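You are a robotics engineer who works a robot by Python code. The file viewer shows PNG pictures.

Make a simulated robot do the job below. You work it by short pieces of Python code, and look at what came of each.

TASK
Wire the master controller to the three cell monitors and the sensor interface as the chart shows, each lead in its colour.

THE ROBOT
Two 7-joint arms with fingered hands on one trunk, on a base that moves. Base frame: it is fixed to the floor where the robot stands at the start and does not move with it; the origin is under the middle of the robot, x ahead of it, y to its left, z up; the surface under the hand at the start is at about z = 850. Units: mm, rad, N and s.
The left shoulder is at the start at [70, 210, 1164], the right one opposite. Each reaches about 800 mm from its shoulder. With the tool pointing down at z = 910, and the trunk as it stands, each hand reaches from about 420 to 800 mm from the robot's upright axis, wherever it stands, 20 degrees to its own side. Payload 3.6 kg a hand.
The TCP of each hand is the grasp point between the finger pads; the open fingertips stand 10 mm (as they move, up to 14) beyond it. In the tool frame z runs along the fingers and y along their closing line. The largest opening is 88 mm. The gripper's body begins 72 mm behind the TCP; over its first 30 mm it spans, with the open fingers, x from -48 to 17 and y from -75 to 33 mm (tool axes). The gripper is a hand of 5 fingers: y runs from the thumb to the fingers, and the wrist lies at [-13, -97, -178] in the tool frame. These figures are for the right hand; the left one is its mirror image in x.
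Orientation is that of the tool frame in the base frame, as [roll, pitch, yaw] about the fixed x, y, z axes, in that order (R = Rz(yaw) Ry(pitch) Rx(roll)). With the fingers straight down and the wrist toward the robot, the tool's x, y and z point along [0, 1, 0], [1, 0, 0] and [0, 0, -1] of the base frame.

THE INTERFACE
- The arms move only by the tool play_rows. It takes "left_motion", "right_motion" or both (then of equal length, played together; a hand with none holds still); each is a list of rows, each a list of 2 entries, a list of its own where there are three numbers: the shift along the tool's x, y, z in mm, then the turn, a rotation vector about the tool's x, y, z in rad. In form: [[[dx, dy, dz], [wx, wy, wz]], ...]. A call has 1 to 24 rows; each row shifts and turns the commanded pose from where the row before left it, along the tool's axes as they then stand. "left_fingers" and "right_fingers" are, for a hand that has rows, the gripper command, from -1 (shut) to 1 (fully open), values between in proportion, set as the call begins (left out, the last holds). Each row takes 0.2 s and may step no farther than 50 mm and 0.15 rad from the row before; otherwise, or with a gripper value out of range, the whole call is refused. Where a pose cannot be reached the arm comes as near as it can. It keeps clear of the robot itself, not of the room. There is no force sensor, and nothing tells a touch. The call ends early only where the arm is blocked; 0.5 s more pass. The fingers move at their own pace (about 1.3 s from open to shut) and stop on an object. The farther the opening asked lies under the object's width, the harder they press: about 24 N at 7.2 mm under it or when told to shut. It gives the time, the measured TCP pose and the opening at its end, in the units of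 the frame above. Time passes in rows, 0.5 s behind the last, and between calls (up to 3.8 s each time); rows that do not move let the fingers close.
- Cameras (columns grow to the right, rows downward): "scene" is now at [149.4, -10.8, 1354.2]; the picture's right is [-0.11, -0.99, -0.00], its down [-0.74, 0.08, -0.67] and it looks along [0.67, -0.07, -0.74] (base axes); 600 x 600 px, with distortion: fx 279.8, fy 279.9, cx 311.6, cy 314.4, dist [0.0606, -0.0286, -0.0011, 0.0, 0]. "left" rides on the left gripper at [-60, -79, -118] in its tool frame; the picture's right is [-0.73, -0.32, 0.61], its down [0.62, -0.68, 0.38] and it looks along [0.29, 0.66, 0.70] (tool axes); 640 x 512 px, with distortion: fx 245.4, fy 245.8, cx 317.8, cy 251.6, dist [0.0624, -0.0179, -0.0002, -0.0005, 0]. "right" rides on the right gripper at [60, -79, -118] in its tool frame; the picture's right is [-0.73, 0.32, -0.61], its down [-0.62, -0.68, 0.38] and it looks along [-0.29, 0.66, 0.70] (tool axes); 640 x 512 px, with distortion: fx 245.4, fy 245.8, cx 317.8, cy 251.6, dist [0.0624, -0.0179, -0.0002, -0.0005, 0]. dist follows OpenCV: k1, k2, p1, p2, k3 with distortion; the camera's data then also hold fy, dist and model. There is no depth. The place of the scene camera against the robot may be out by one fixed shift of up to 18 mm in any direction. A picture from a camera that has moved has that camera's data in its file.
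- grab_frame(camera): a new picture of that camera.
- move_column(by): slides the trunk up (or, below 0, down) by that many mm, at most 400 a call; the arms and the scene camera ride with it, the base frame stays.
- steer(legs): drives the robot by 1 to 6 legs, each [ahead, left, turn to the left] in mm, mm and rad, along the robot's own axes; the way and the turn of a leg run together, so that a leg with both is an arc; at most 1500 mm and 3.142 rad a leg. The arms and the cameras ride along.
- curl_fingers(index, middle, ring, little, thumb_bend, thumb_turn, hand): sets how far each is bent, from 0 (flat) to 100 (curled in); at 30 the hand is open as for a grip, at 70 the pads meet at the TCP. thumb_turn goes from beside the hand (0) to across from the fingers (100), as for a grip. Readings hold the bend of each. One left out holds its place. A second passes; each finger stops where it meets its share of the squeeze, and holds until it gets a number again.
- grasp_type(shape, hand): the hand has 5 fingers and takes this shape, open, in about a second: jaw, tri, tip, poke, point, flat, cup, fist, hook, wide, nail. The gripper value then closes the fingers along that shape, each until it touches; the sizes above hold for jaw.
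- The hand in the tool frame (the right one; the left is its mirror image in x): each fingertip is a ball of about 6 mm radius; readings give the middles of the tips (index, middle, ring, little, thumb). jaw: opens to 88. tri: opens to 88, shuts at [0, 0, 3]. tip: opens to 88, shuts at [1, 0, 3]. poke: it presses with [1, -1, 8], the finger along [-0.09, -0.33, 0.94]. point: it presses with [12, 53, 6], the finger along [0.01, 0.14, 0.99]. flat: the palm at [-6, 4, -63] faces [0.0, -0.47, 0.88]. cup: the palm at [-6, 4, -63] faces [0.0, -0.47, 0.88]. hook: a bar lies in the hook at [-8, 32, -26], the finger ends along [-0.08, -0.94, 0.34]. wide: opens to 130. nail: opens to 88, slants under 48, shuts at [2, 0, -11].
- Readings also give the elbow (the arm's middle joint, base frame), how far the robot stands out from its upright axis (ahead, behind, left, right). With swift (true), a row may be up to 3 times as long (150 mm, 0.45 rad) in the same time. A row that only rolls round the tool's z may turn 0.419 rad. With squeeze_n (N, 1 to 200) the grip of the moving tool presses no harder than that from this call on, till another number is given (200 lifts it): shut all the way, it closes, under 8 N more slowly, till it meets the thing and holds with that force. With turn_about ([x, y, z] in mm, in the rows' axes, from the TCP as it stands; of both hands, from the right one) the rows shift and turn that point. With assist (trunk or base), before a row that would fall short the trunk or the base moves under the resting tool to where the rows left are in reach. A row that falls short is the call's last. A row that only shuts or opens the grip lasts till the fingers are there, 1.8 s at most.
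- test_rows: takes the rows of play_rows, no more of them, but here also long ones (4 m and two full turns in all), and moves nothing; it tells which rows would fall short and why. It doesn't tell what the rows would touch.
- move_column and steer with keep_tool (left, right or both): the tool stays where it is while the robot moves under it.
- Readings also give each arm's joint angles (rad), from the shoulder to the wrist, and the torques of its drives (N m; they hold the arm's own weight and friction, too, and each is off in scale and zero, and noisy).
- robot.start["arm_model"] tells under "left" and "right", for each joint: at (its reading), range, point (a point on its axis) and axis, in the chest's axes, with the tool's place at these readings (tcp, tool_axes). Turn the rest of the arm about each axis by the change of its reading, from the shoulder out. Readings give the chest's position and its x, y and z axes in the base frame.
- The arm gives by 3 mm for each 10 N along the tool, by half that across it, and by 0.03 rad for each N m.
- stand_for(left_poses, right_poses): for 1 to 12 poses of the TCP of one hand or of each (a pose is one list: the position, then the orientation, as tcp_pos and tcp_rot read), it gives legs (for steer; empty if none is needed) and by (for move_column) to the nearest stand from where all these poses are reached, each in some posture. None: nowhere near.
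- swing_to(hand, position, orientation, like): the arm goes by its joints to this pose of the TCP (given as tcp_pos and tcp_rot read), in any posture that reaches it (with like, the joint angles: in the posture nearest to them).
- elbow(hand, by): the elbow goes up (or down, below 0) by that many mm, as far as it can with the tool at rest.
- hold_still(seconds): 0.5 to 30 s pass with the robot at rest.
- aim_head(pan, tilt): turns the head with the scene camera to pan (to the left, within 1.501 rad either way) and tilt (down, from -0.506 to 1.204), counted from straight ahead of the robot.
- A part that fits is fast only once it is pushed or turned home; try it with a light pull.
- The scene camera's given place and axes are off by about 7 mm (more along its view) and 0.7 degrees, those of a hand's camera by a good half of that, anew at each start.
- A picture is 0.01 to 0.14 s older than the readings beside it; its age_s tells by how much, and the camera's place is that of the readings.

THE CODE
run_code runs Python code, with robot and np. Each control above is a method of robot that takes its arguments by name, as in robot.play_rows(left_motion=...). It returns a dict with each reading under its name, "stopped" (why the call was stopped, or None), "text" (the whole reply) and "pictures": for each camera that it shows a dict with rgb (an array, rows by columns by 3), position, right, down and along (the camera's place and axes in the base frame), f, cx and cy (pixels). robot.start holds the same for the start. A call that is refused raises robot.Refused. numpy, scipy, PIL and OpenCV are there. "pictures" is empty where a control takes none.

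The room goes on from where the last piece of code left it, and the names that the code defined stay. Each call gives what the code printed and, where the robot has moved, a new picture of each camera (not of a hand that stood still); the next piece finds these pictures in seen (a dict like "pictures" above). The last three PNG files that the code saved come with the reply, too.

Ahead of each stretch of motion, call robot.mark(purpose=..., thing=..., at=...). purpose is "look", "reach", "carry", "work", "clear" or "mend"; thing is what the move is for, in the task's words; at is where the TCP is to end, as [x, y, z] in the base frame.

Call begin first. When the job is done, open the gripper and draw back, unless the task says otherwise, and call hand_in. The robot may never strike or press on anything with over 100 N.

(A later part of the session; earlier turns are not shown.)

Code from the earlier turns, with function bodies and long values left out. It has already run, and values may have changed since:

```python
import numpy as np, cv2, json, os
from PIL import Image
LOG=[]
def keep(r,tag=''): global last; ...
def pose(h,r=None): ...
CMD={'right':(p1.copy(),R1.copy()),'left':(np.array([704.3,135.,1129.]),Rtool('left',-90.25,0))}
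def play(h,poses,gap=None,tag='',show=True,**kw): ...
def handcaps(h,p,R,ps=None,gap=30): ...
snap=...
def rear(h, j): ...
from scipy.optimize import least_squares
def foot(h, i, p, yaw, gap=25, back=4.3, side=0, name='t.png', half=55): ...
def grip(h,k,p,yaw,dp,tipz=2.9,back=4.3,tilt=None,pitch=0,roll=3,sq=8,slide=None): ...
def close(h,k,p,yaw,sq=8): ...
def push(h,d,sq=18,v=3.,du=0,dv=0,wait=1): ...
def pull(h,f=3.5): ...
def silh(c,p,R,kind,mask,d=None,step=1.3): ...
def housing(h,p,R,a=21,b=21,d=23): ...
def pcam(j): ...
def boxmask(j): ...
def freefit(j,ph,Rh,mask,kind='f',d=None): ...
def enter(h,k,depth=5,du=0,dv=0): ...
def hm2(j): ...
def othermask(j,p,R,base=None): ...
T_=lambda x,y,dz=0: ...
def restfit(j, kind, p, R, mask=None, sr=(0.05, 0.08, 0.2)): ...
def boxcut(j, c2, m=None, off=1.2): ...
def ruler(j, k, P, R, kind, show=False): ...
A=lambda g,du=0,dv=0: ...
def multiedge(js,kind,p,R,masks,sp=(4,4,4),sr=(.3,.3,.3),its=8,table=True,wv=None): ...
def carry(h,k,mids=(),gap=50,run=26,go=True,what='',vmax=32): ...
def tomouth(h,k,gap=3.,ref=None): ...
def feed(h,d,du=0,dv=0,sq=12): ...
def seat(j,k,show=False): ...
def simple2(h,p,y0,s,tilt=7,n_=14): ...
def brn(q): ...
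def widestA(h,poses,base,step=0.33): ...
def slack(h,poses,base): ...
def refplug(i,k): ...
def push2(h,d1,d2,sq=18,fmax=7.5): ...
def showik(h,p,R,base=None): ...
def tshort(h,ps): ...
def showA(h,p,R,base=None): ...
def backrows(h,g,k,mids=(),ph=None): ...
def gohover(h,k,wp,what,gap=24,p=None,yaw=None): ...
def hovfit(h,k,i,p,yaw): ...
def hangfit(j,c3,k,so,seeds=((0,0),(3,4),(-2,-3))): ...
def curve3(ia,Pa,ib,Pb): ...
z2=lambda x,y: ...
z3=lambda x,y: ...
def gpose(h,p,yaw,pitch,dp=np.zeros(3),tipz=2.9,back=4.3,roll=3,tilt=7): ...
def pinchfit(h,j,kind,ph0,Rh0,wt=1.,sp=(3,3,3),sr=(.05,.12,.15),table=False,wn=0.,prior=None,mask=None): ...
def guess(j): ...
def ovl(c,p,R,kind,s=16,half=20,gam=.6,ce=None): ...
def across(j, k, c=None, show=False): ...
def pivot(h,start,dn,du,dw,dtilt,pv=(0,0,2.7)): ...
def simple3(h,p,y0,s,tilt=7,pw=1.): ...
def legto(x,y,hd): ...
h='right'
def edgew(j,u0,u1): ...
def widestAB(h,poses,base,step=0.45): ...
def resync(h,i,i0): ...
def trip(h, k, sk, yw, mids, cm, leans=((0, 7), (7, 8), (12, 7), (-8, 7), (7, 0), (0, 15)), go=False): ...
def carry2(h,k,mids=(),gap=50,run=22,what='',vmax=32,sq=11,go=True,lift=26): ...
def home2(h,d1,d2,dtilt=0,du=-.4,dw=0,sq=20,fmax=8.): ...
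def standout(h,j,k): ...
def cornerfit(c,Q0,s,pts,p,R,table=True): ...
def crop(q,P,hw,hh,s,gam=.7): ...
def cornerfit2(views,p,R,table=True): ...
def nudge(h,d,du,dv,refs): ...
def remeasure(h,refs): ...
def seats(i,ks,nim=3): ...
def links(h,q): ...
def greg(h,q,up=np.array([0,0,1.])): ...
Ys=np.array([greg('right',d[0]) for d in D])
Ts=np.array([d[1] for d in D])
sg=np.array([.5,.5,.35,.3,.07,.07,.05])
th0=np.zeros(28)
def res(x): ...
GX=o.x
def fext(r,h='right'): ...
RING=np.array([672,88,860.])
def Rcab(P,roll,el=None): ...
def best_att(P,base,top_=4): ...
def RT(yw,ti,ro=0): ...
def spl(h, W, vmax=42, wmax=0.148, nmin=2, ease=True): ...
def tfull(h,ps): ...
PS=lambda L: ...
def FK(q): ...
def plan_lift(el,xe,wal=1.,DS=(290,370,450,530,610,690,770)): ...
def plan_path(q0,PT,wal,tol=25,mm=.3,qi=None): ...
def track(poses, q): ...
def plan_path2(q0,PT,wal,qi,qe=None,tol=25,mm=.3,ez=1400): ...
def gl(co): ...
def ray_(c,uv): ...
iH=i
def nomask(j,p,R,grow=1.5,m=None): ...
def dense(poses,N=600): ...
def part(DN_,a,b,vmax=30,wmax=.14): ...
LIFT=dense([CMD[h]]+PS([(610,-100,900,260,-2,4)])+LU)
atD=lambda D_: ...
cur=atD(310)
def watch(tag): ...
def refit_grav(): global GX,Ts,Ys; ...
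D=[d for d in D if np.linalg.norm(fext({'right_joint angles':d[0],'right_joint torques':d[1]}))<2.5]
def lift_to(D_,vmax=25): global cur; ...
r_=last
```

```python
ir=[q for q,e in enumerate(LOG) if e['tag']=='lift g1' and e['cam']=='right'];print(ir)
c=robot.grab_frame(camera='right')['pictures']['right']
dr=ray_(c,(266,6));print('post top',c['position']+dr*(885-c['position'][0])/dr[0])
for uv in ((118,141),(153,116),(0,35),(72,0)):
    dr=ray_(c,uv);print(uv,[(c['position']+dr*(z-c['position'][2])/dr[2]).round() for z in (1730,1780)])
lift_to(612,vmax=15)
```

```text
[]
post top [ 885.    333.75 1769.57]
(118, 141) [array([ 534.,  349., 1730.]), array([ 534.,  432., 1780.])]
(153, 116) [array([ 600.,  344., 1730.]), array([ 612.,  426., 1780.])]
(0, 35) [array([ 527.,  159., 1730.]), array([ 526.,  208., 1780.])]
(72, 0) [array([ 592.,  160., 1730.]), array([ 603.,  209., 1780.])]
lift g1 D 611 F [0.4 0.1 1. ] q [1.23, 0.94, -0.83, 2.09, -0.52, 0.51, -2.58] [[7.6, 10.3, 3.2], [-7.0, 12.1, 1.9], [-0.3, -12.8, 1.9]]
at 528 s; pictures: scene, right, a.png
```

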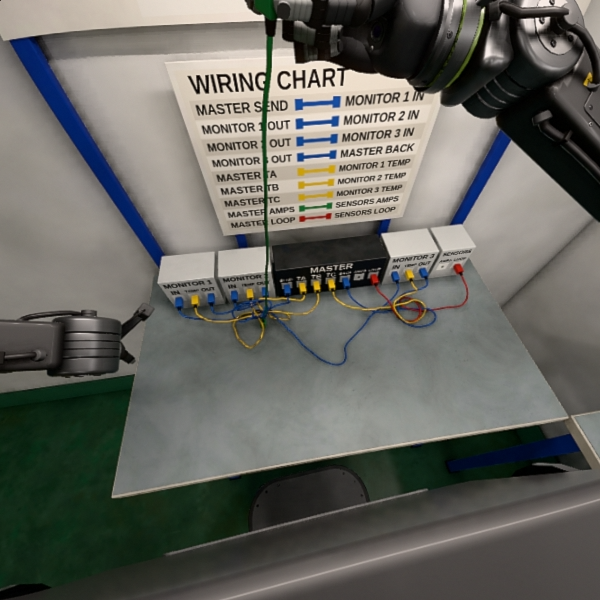

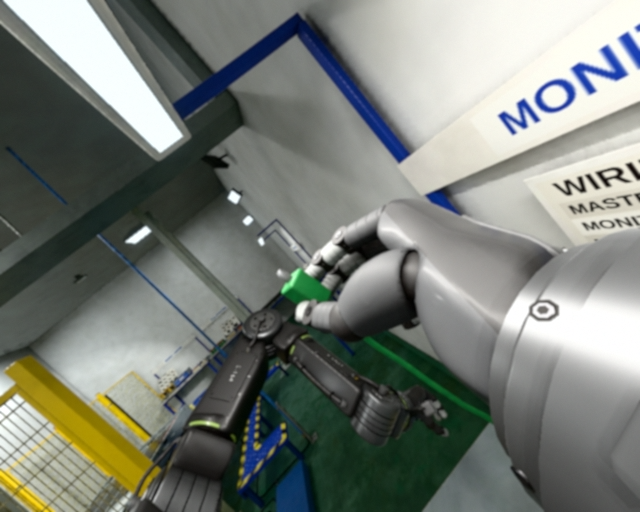

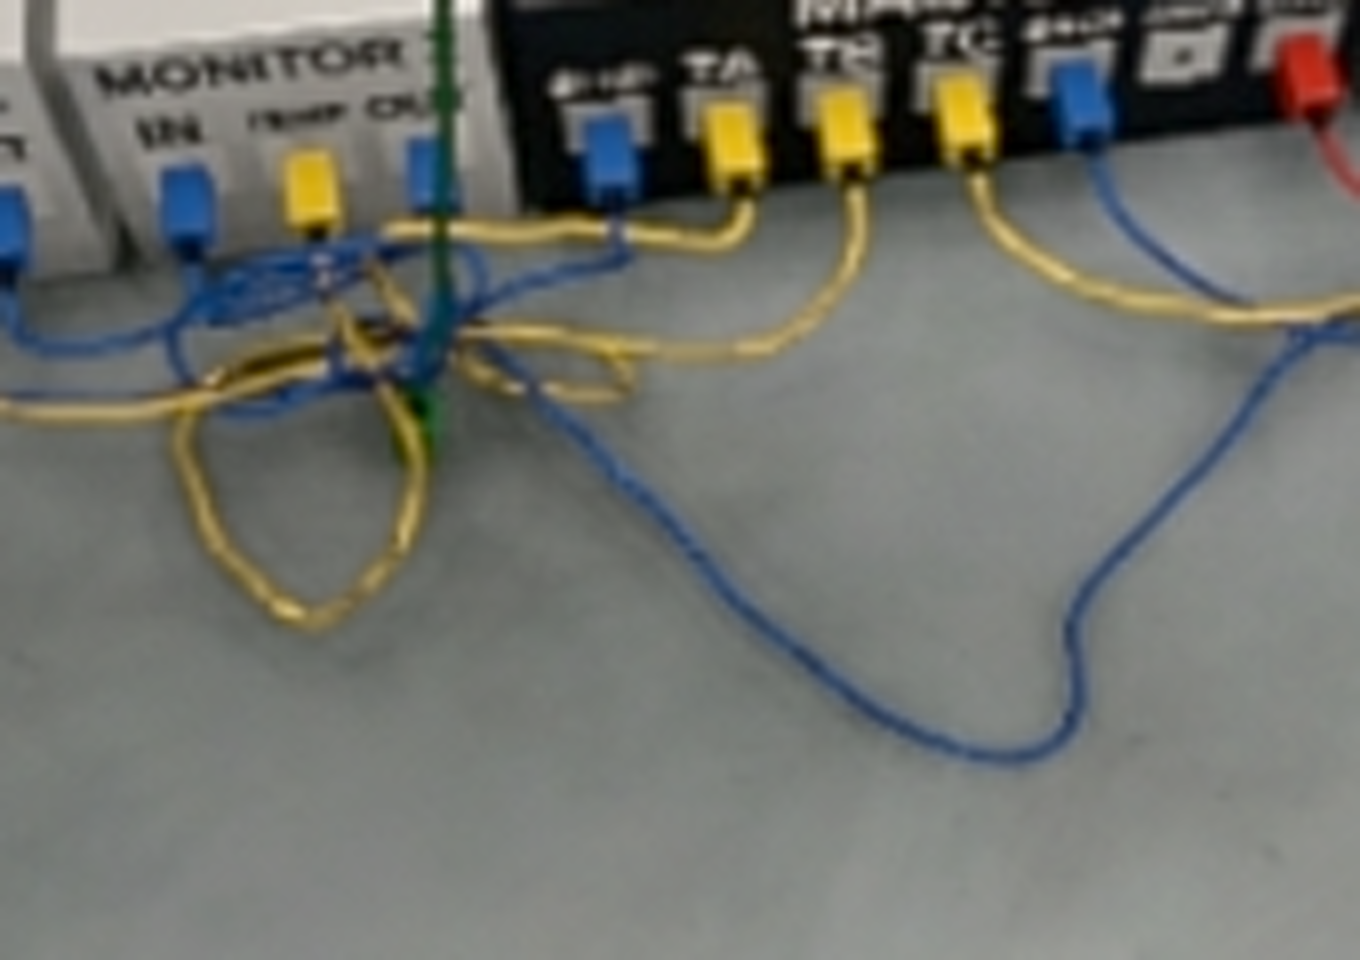

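```python
def watch(tag,half=(45,40),s=14):
    js=snap('scene',tag,lm=False);print(tag,'D %.0f'%np.linalg.norm(pose(h)[0]-RING),pose(h)[0],'F',fext(last).round(1),np.array(last['right_fingertips'])[[0,1,4]].tolist())
    Image.fromarray(crop(js,[660,95,900],*half,s,gam=.75)).save('a.png');return js
lift_to(642,vmax=12)
```

```text
lift g1 D 641 [ 546.    59.2 1487.7] F [-0.6 -0.8  1.6] [[7.6, 10.3, 3.2], [-7.0, 12.1, 1.9], [-0.3, -12.8, 1.9]]
at 530 s; pictures: scene, right, a.png
```

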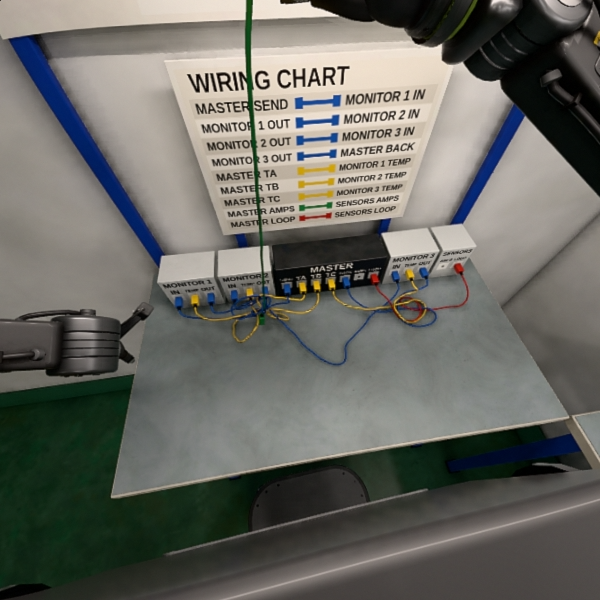

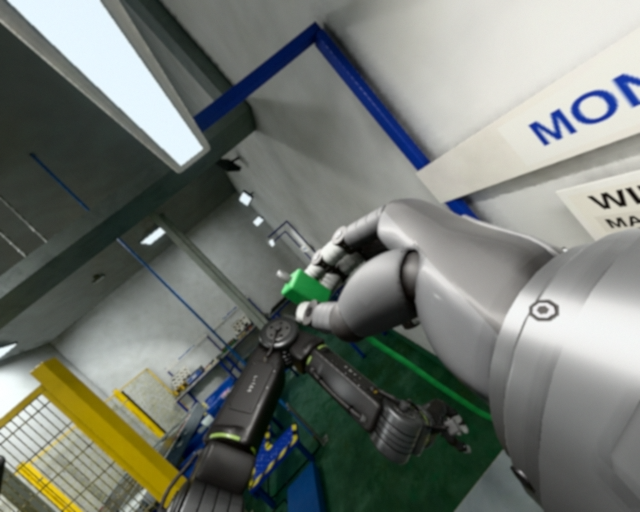

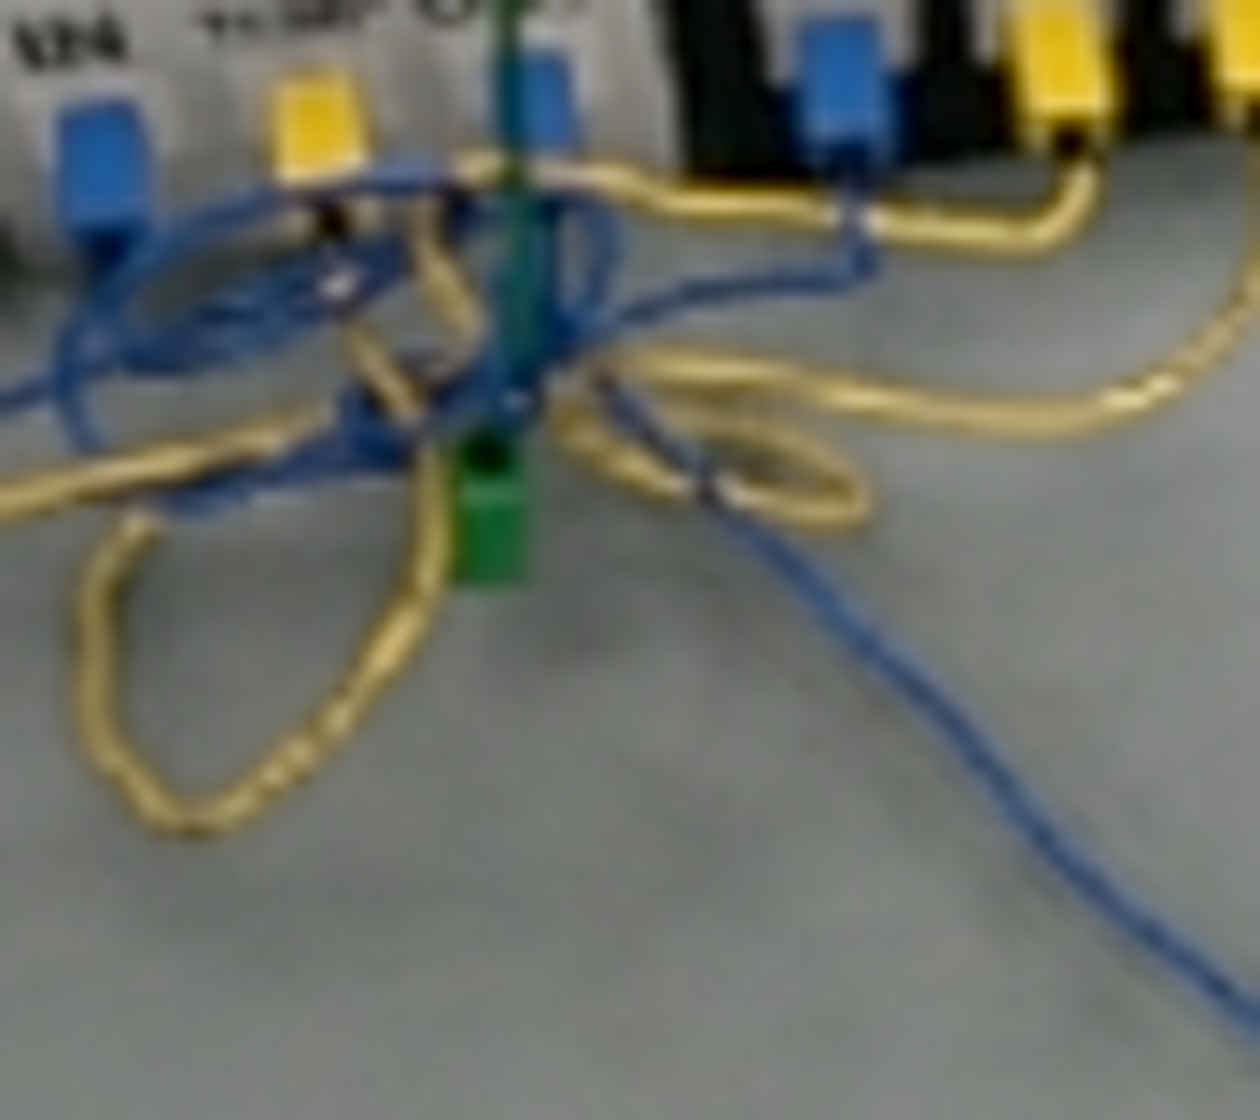

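```python
lift_to(667,vmax=10)
```

```text
lift g1 D 666 [ 543.6   66.  1513.6] F [0.3 1.5 2.3] [[7.6, 10.3, 3.2], [-7.0, 12.1, 1.9], [-0.3, -12.8, 1.9]]
at 531 s; pictures: scene, right, a.png
```

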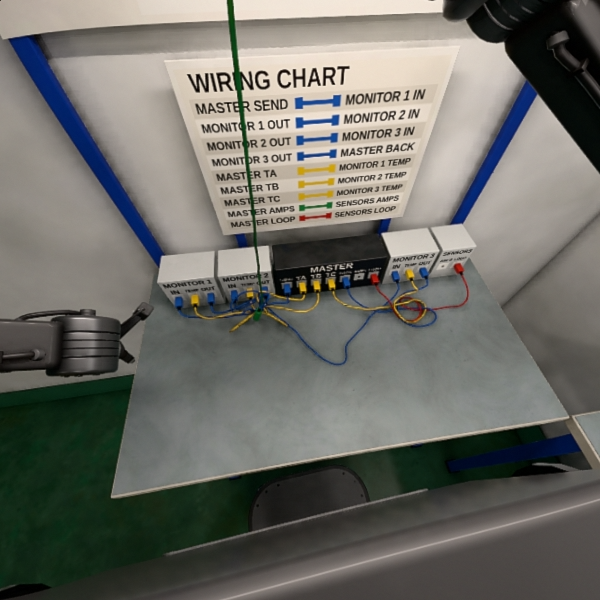

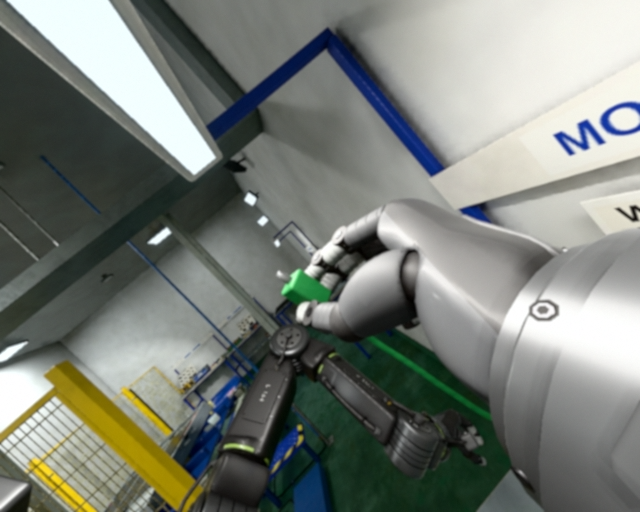

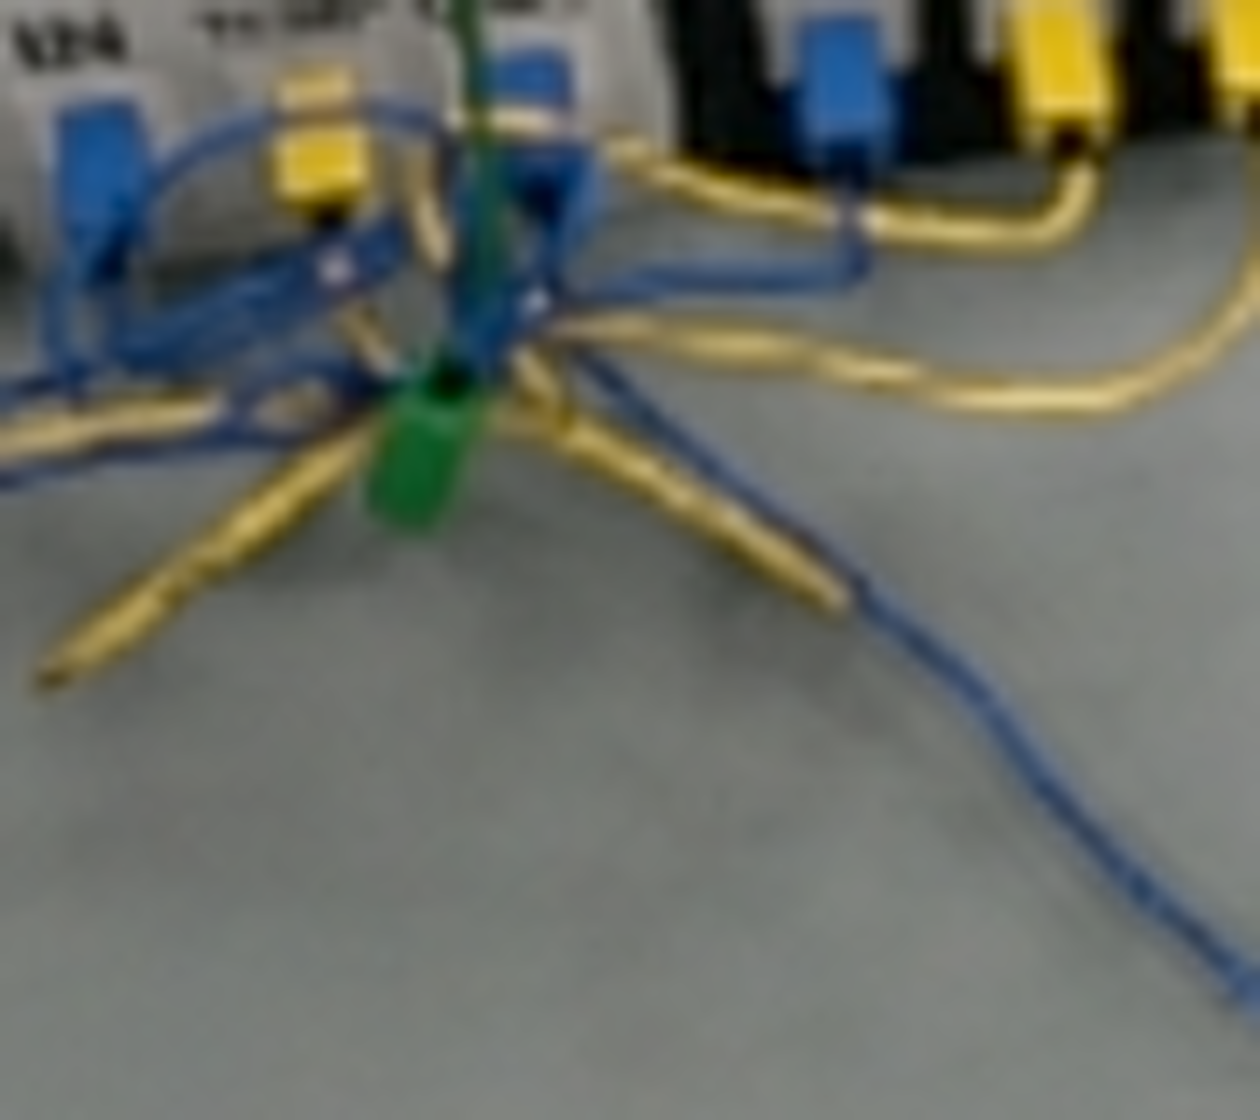

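```python
lift_to(683,vmax=7)
```

```text
lift g1 D 682 [ 544.1   70.7 1530.1] F [0.  1.3 2.3] [[7.6, 10.3, 3.2], [-7.2, 11.8, 4.0], [-0.3, -12.8, 1.9]]
at 532 s; pictures: scene, right, a.png
```

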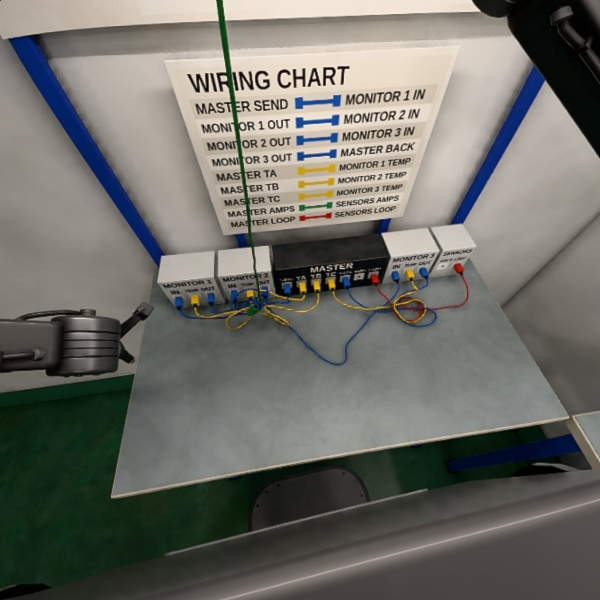

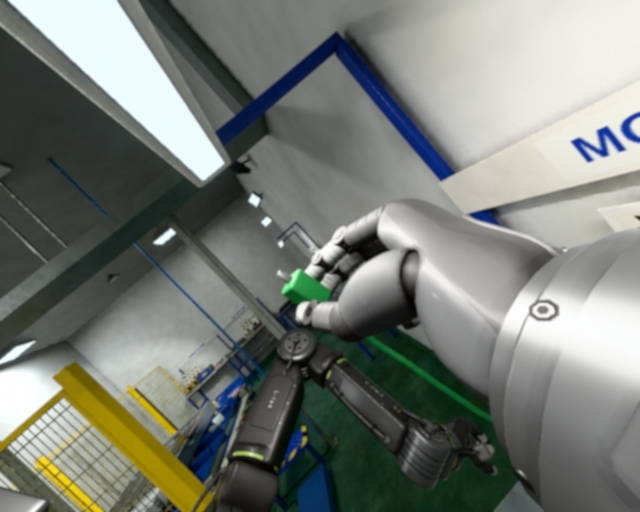

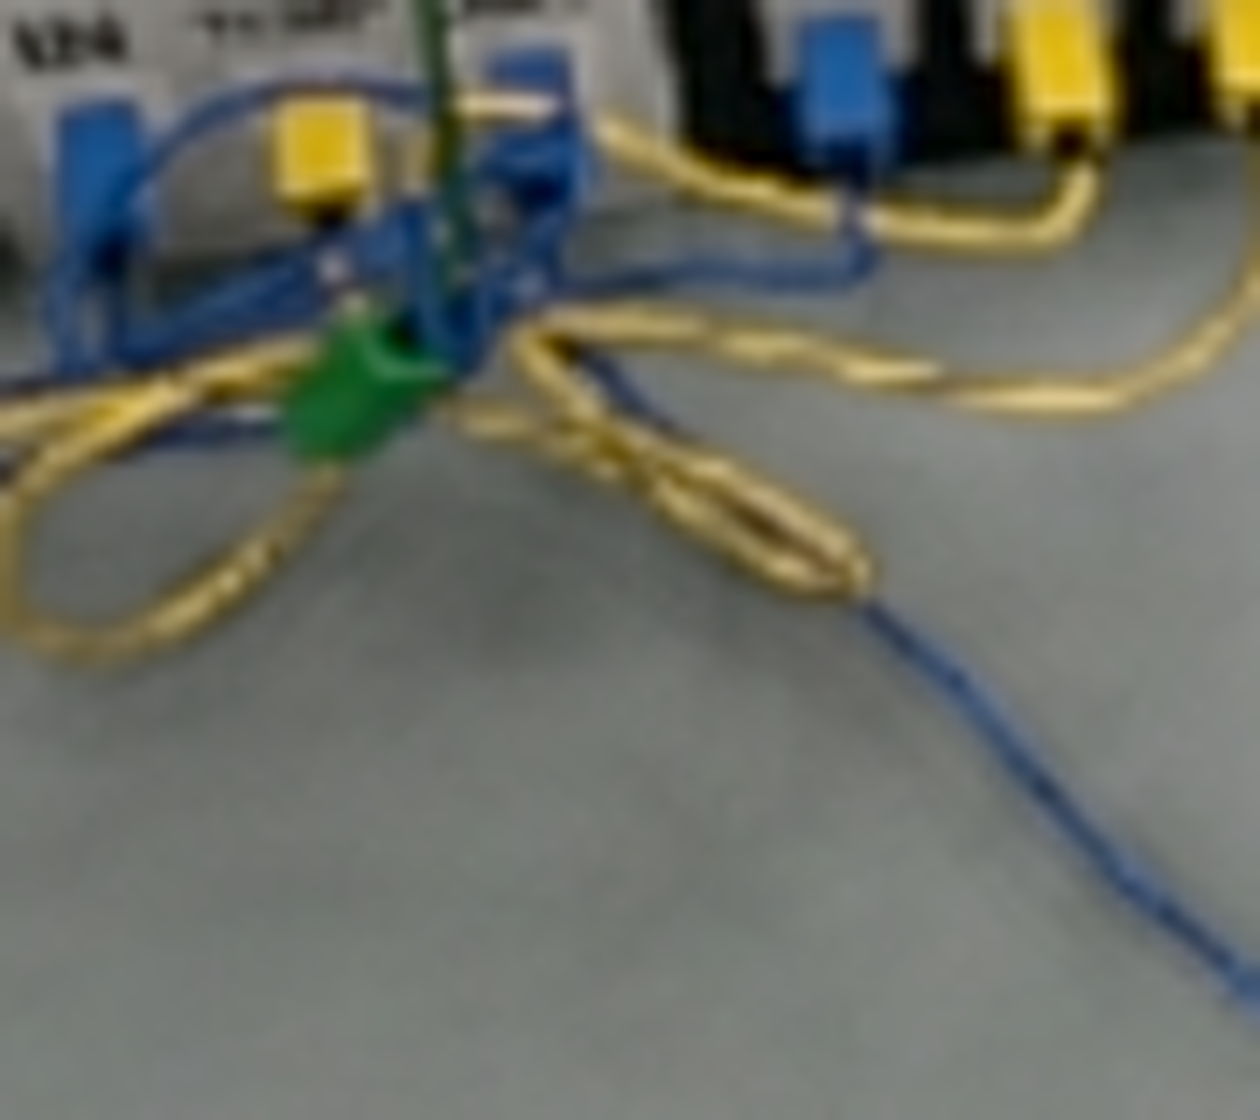

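```python
lift_to(698,vmax=7)
```

```text
lift g1 D 698 [ 544.8   73.4 1546. ] F [0.3 1.1 2. ] [[7.6, 10.3, 3.2], [-7.2, 11.8, 4.0], [-0.3, -12.8, 1.9]]
at 534 s; pictures: scene, right, a.png
```

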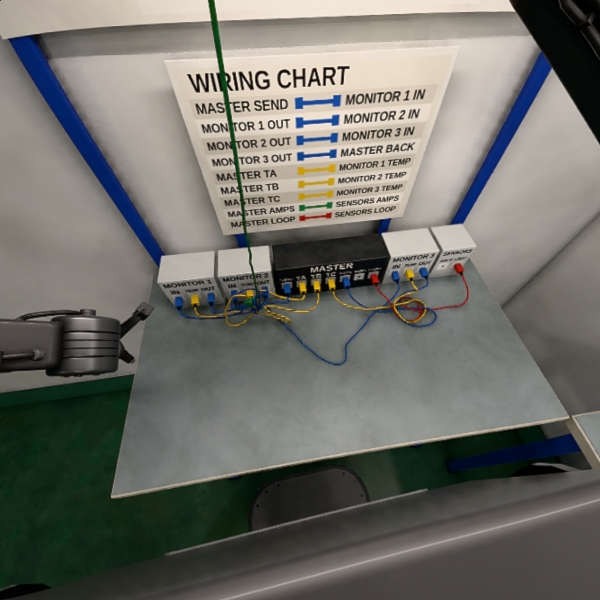

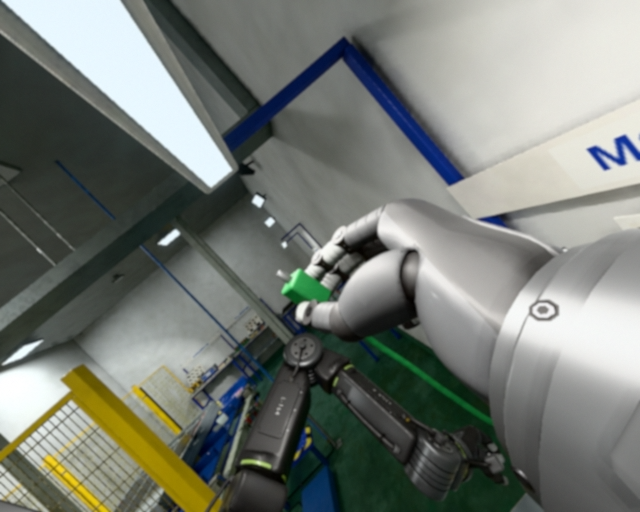

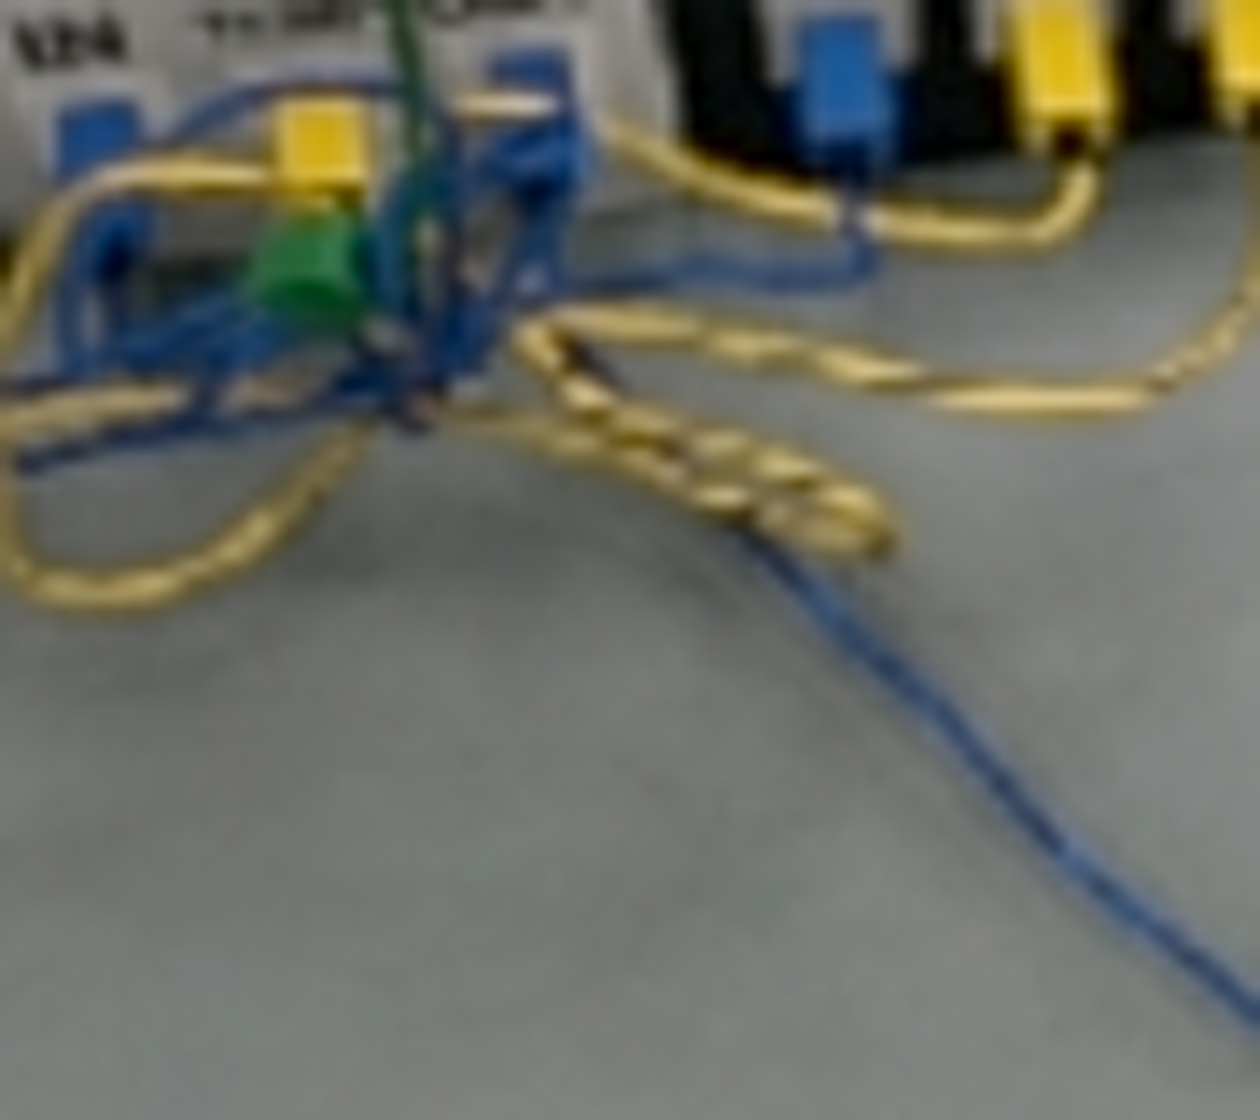

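```python
lift_to(714,vmax=7)
```

```text
lift g1 D 713 [ 544.8   78.1 1561.7] F [0.1 1.5 2.3] [[7.6, 10.3, 3.2], [-7.2, 11.8, 4.0], [-0.3, -12.8, 1.9]]
at 535 s; pictures: scene, right, a.png
```

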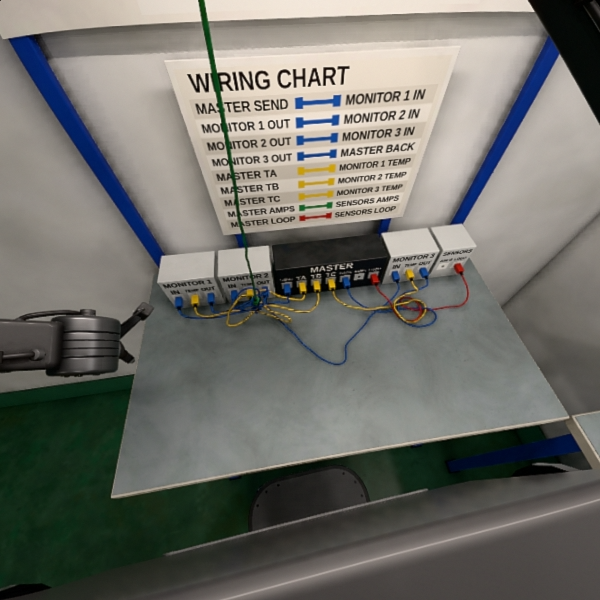

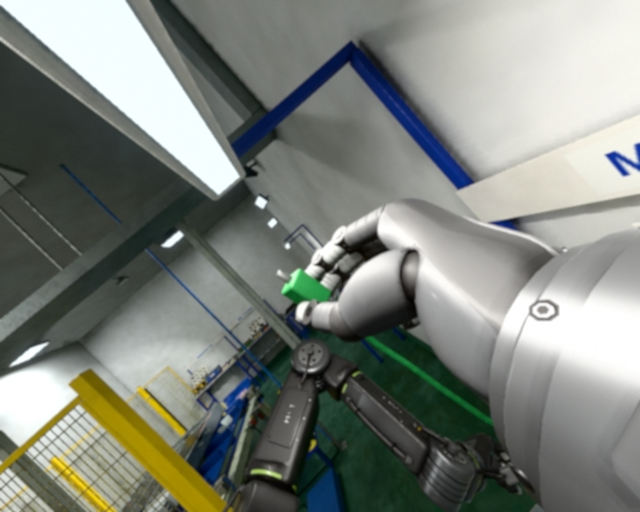

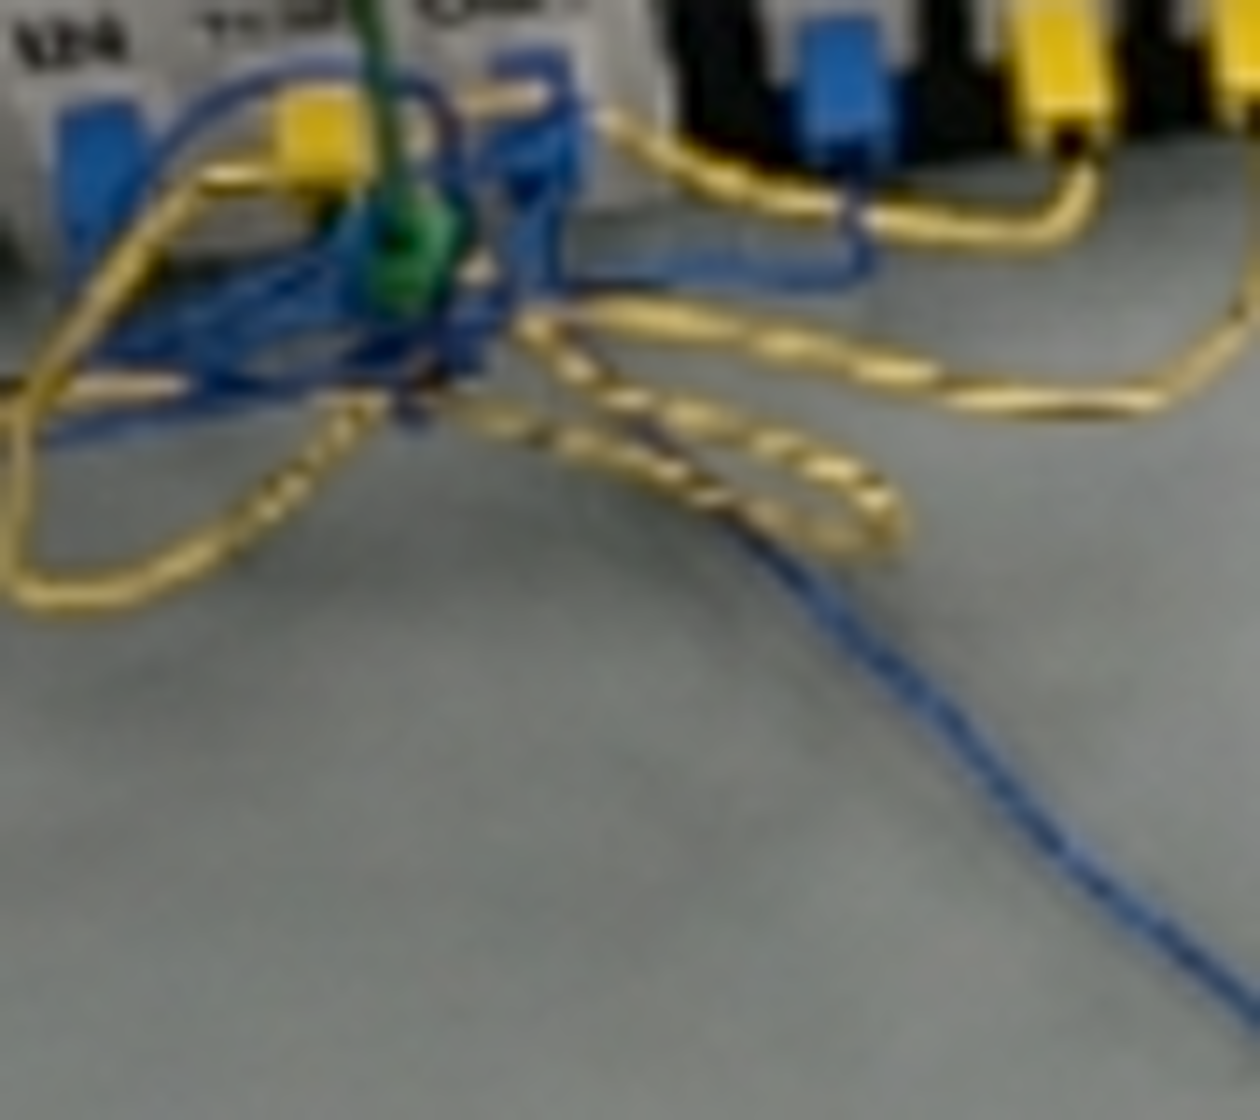

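```python
lift_to(737,vmax=8)
```

```text
lift g1 D 736 [ 543.7   83.4 1584.3] F [-0.1  0.6  2.5] [[7.6, 10.3, 3.2], [-7.2, 11.8, 4.0], [-0.3, -12.8, 1.9]]
at 536 s; pictures: scene, right, a.png
```

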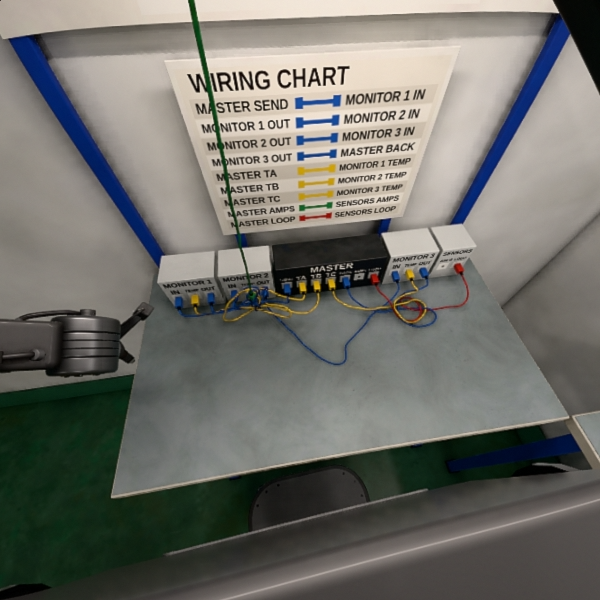

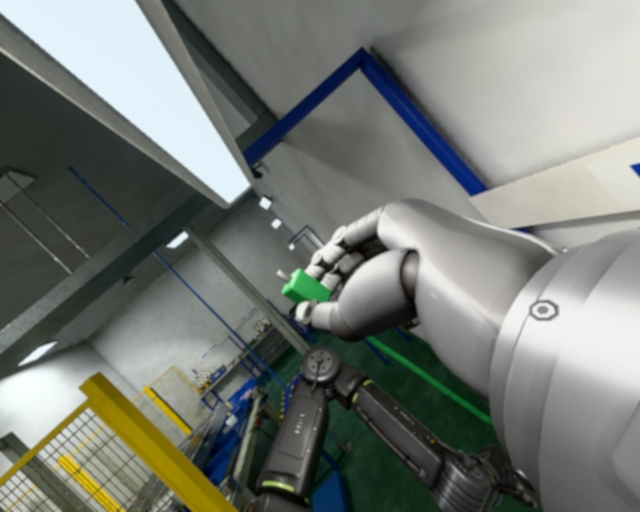

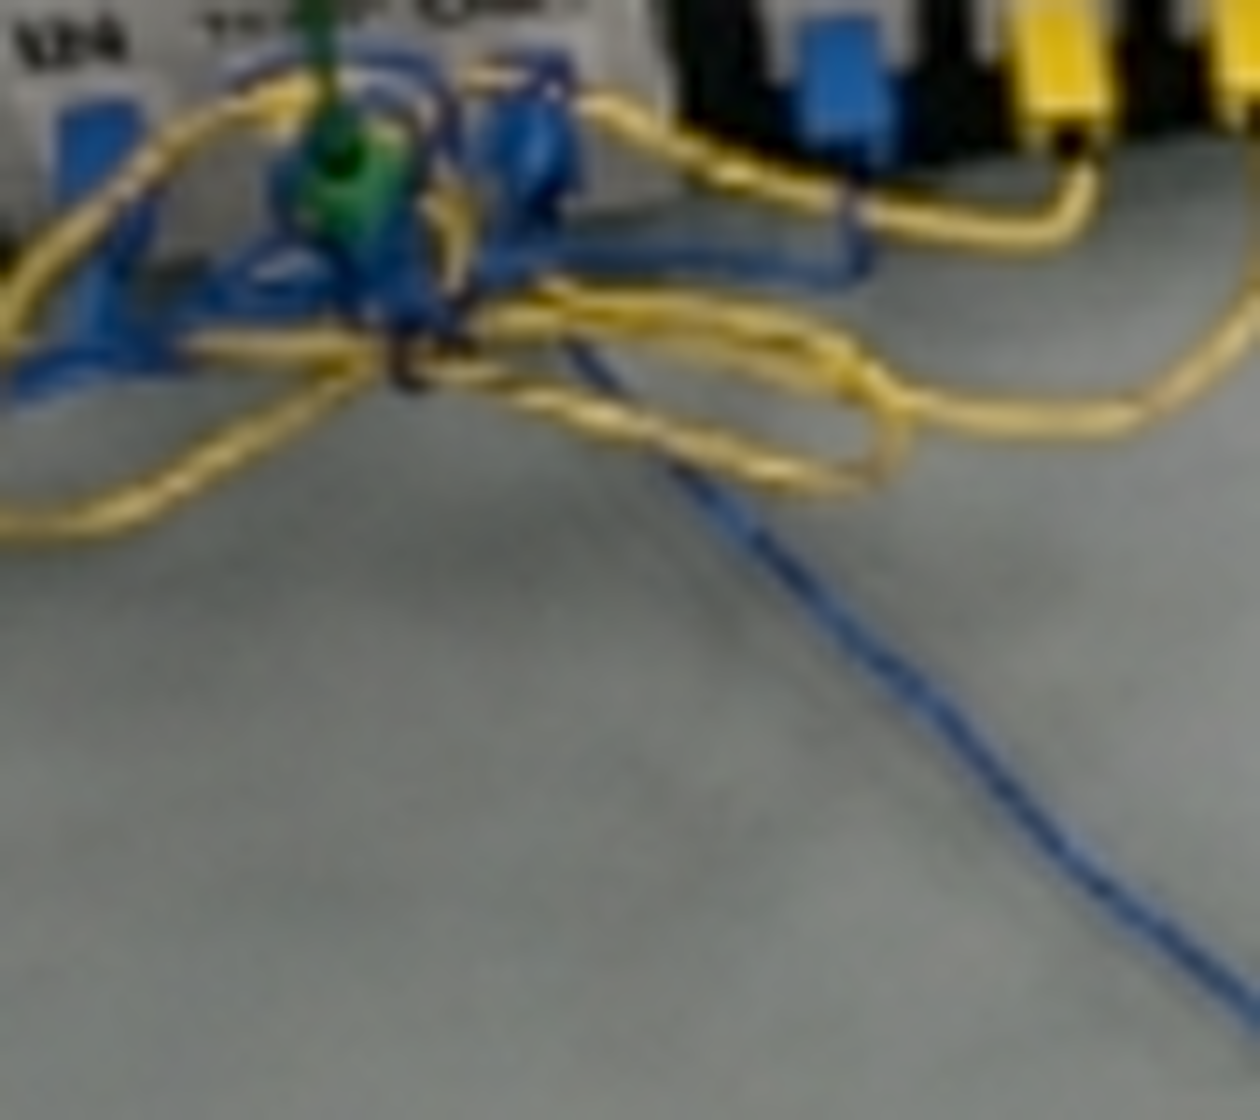

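```python
c2=robot.grab_frame(camera='right')['pictures']['right']
def tri(obs):
    A=np.zeros((3,3));b=np.zeros(3)
    for c_,uv in obs:
        d=ray_(c_,uv);d/=np.linalg.norm(d);M=np.eye(3)-np.outer(d,d);A+=M;b+=M@c_['position']
    return np.linalg.solve(A,b)
print(tri([(c,(118,141)),(c2,(226,209))]),tri([(c,(153,116)),(c2,(252,186))]),'cam',c2['position'])
p_,R_=CMD[h];print(max((max(a_[2],b_[2])+r_) for a_,b_,r_ in handcaps(h,p_,R_)))
print(tshort(h,[(p_+[-6,2,20],R_),(p_+[-15,4,42],R_)]))
```

```text
[ 532.76  416.27 1770.97] [ 602.77  404.77 1767.99] cam [ 544.7  -68.7 1609.6]
1635.2820686086568
OK
at 536 s; pictures: scene
```

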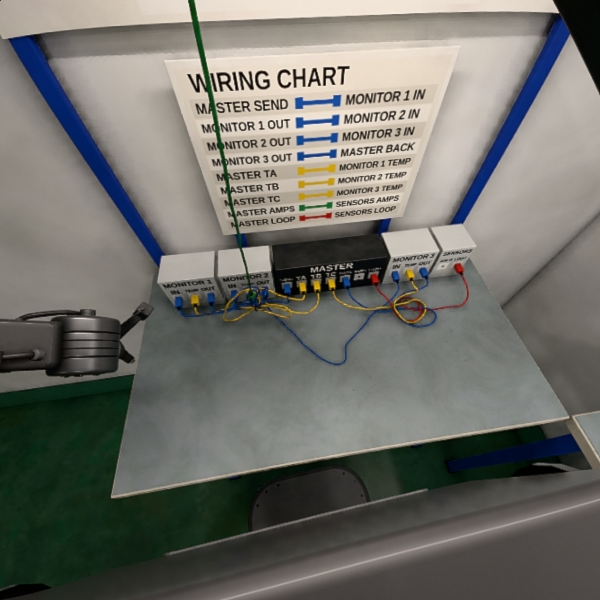

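```python
def up(d,m_=4):
    p_,R_=CMD[h];ps=[(p_+np.array(d)*t,R_) for t in np.linspace(0,1,m_+1)[1:]];play(h,ps,gap=0,tag='lift g1',show=False);return watch('lift g1')
up([-2,2,22])
```

```text
lift g1 D 757 [ 540.8   85.6 1605.8] F [-0.5 -1.3  2.4] [[7.6, 10.3, 3.2], [-7.2, 11.8, 4.0], [-0.3, -12.8, 1.9]]
at 539 s; pictures: scene, right, a.png
```

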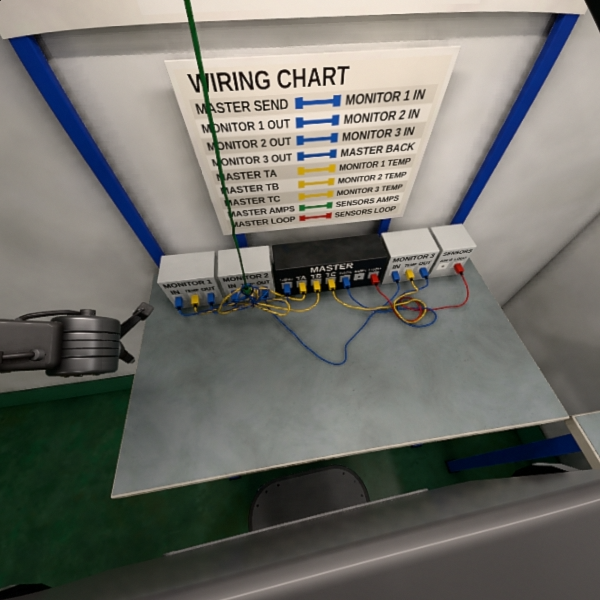

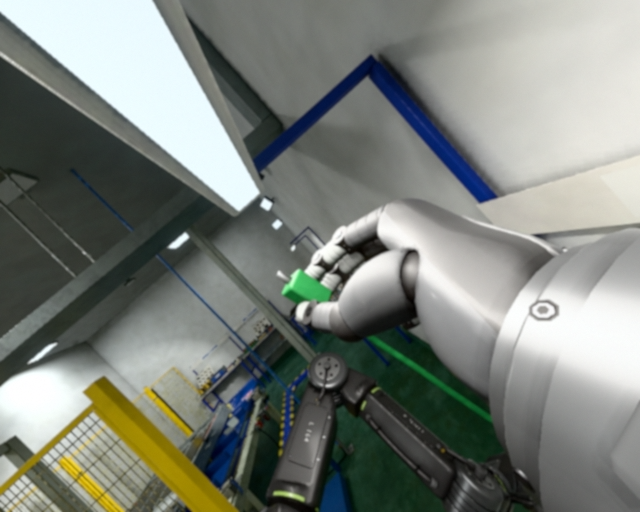

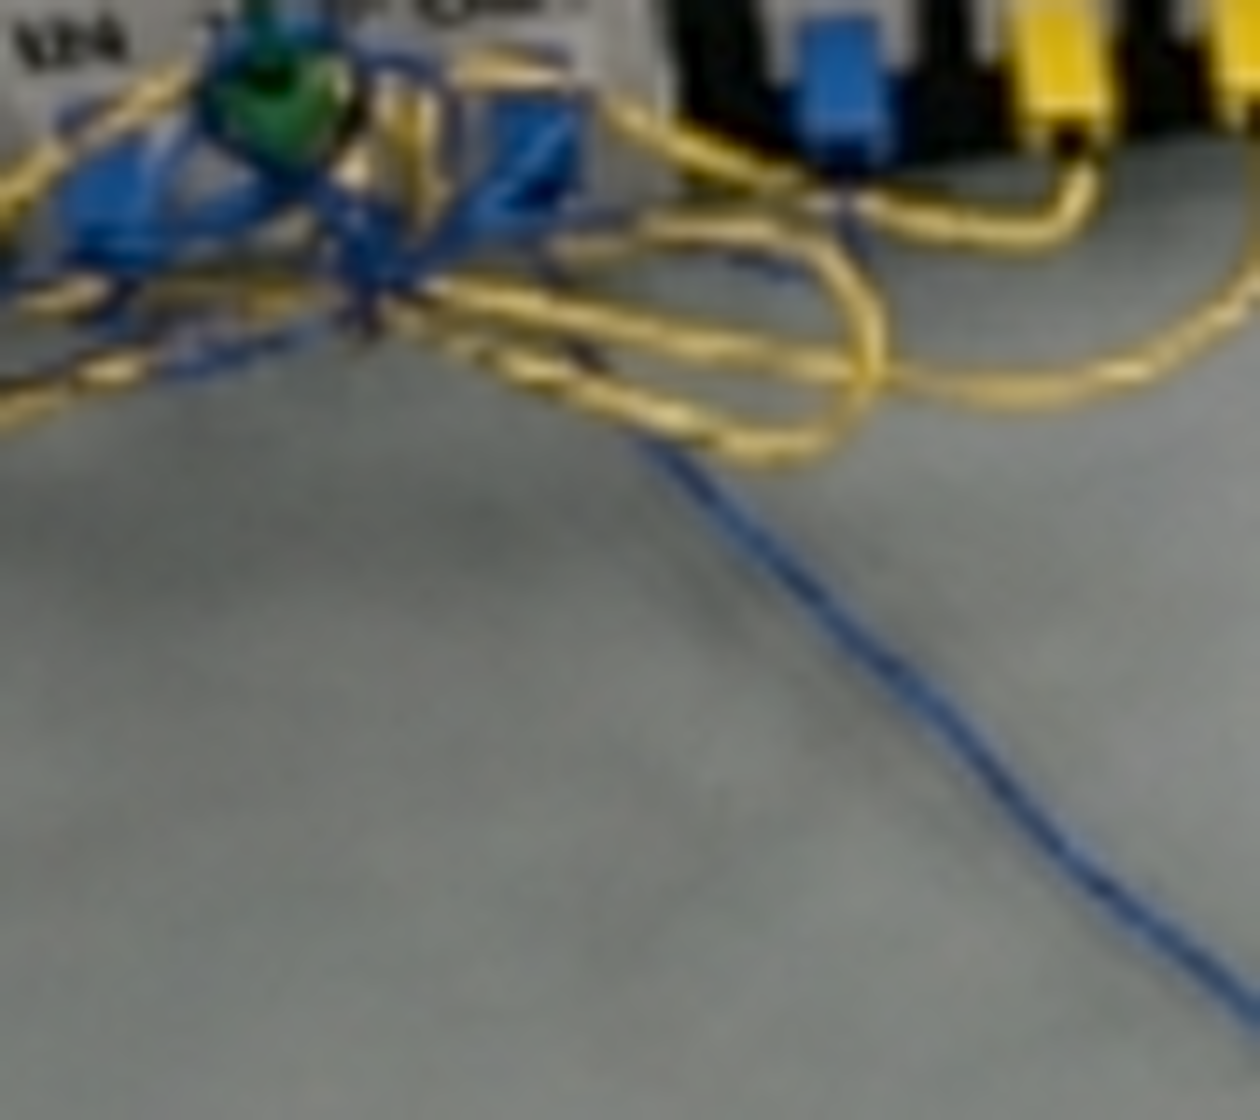

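```python
def watch(tag,half=(36,36),s=16):
    js=snap('scene',tag,lm=False);print(tag,'D %.0f'%np.linalg.norm(pose(h)[0]-RING),pose(h)[0],'F',fext(last).round(1),np.array(last['right_fingertips'])[[0,1,4]].tolist(),last['right_joint torques'])
    Image.fromarray(crop(js,[650,110,960],*half,s,gam=.7)).save('a.png');return js
up([0,2,16],3)
```

```text
lift g1 D 773 [ 541.4   88.  1622.3] F [-0.1  1.4  3. ] [[6.1, 11.4, 2.8], [-8.2, 12.4, 3.4], [-1.0, -11.1, 2.4]] [13.09, -0.61, 6.19, -1.27, 0.41, -1.0, 0.15]
at 544 s; pictures: scene, right, a.png
```

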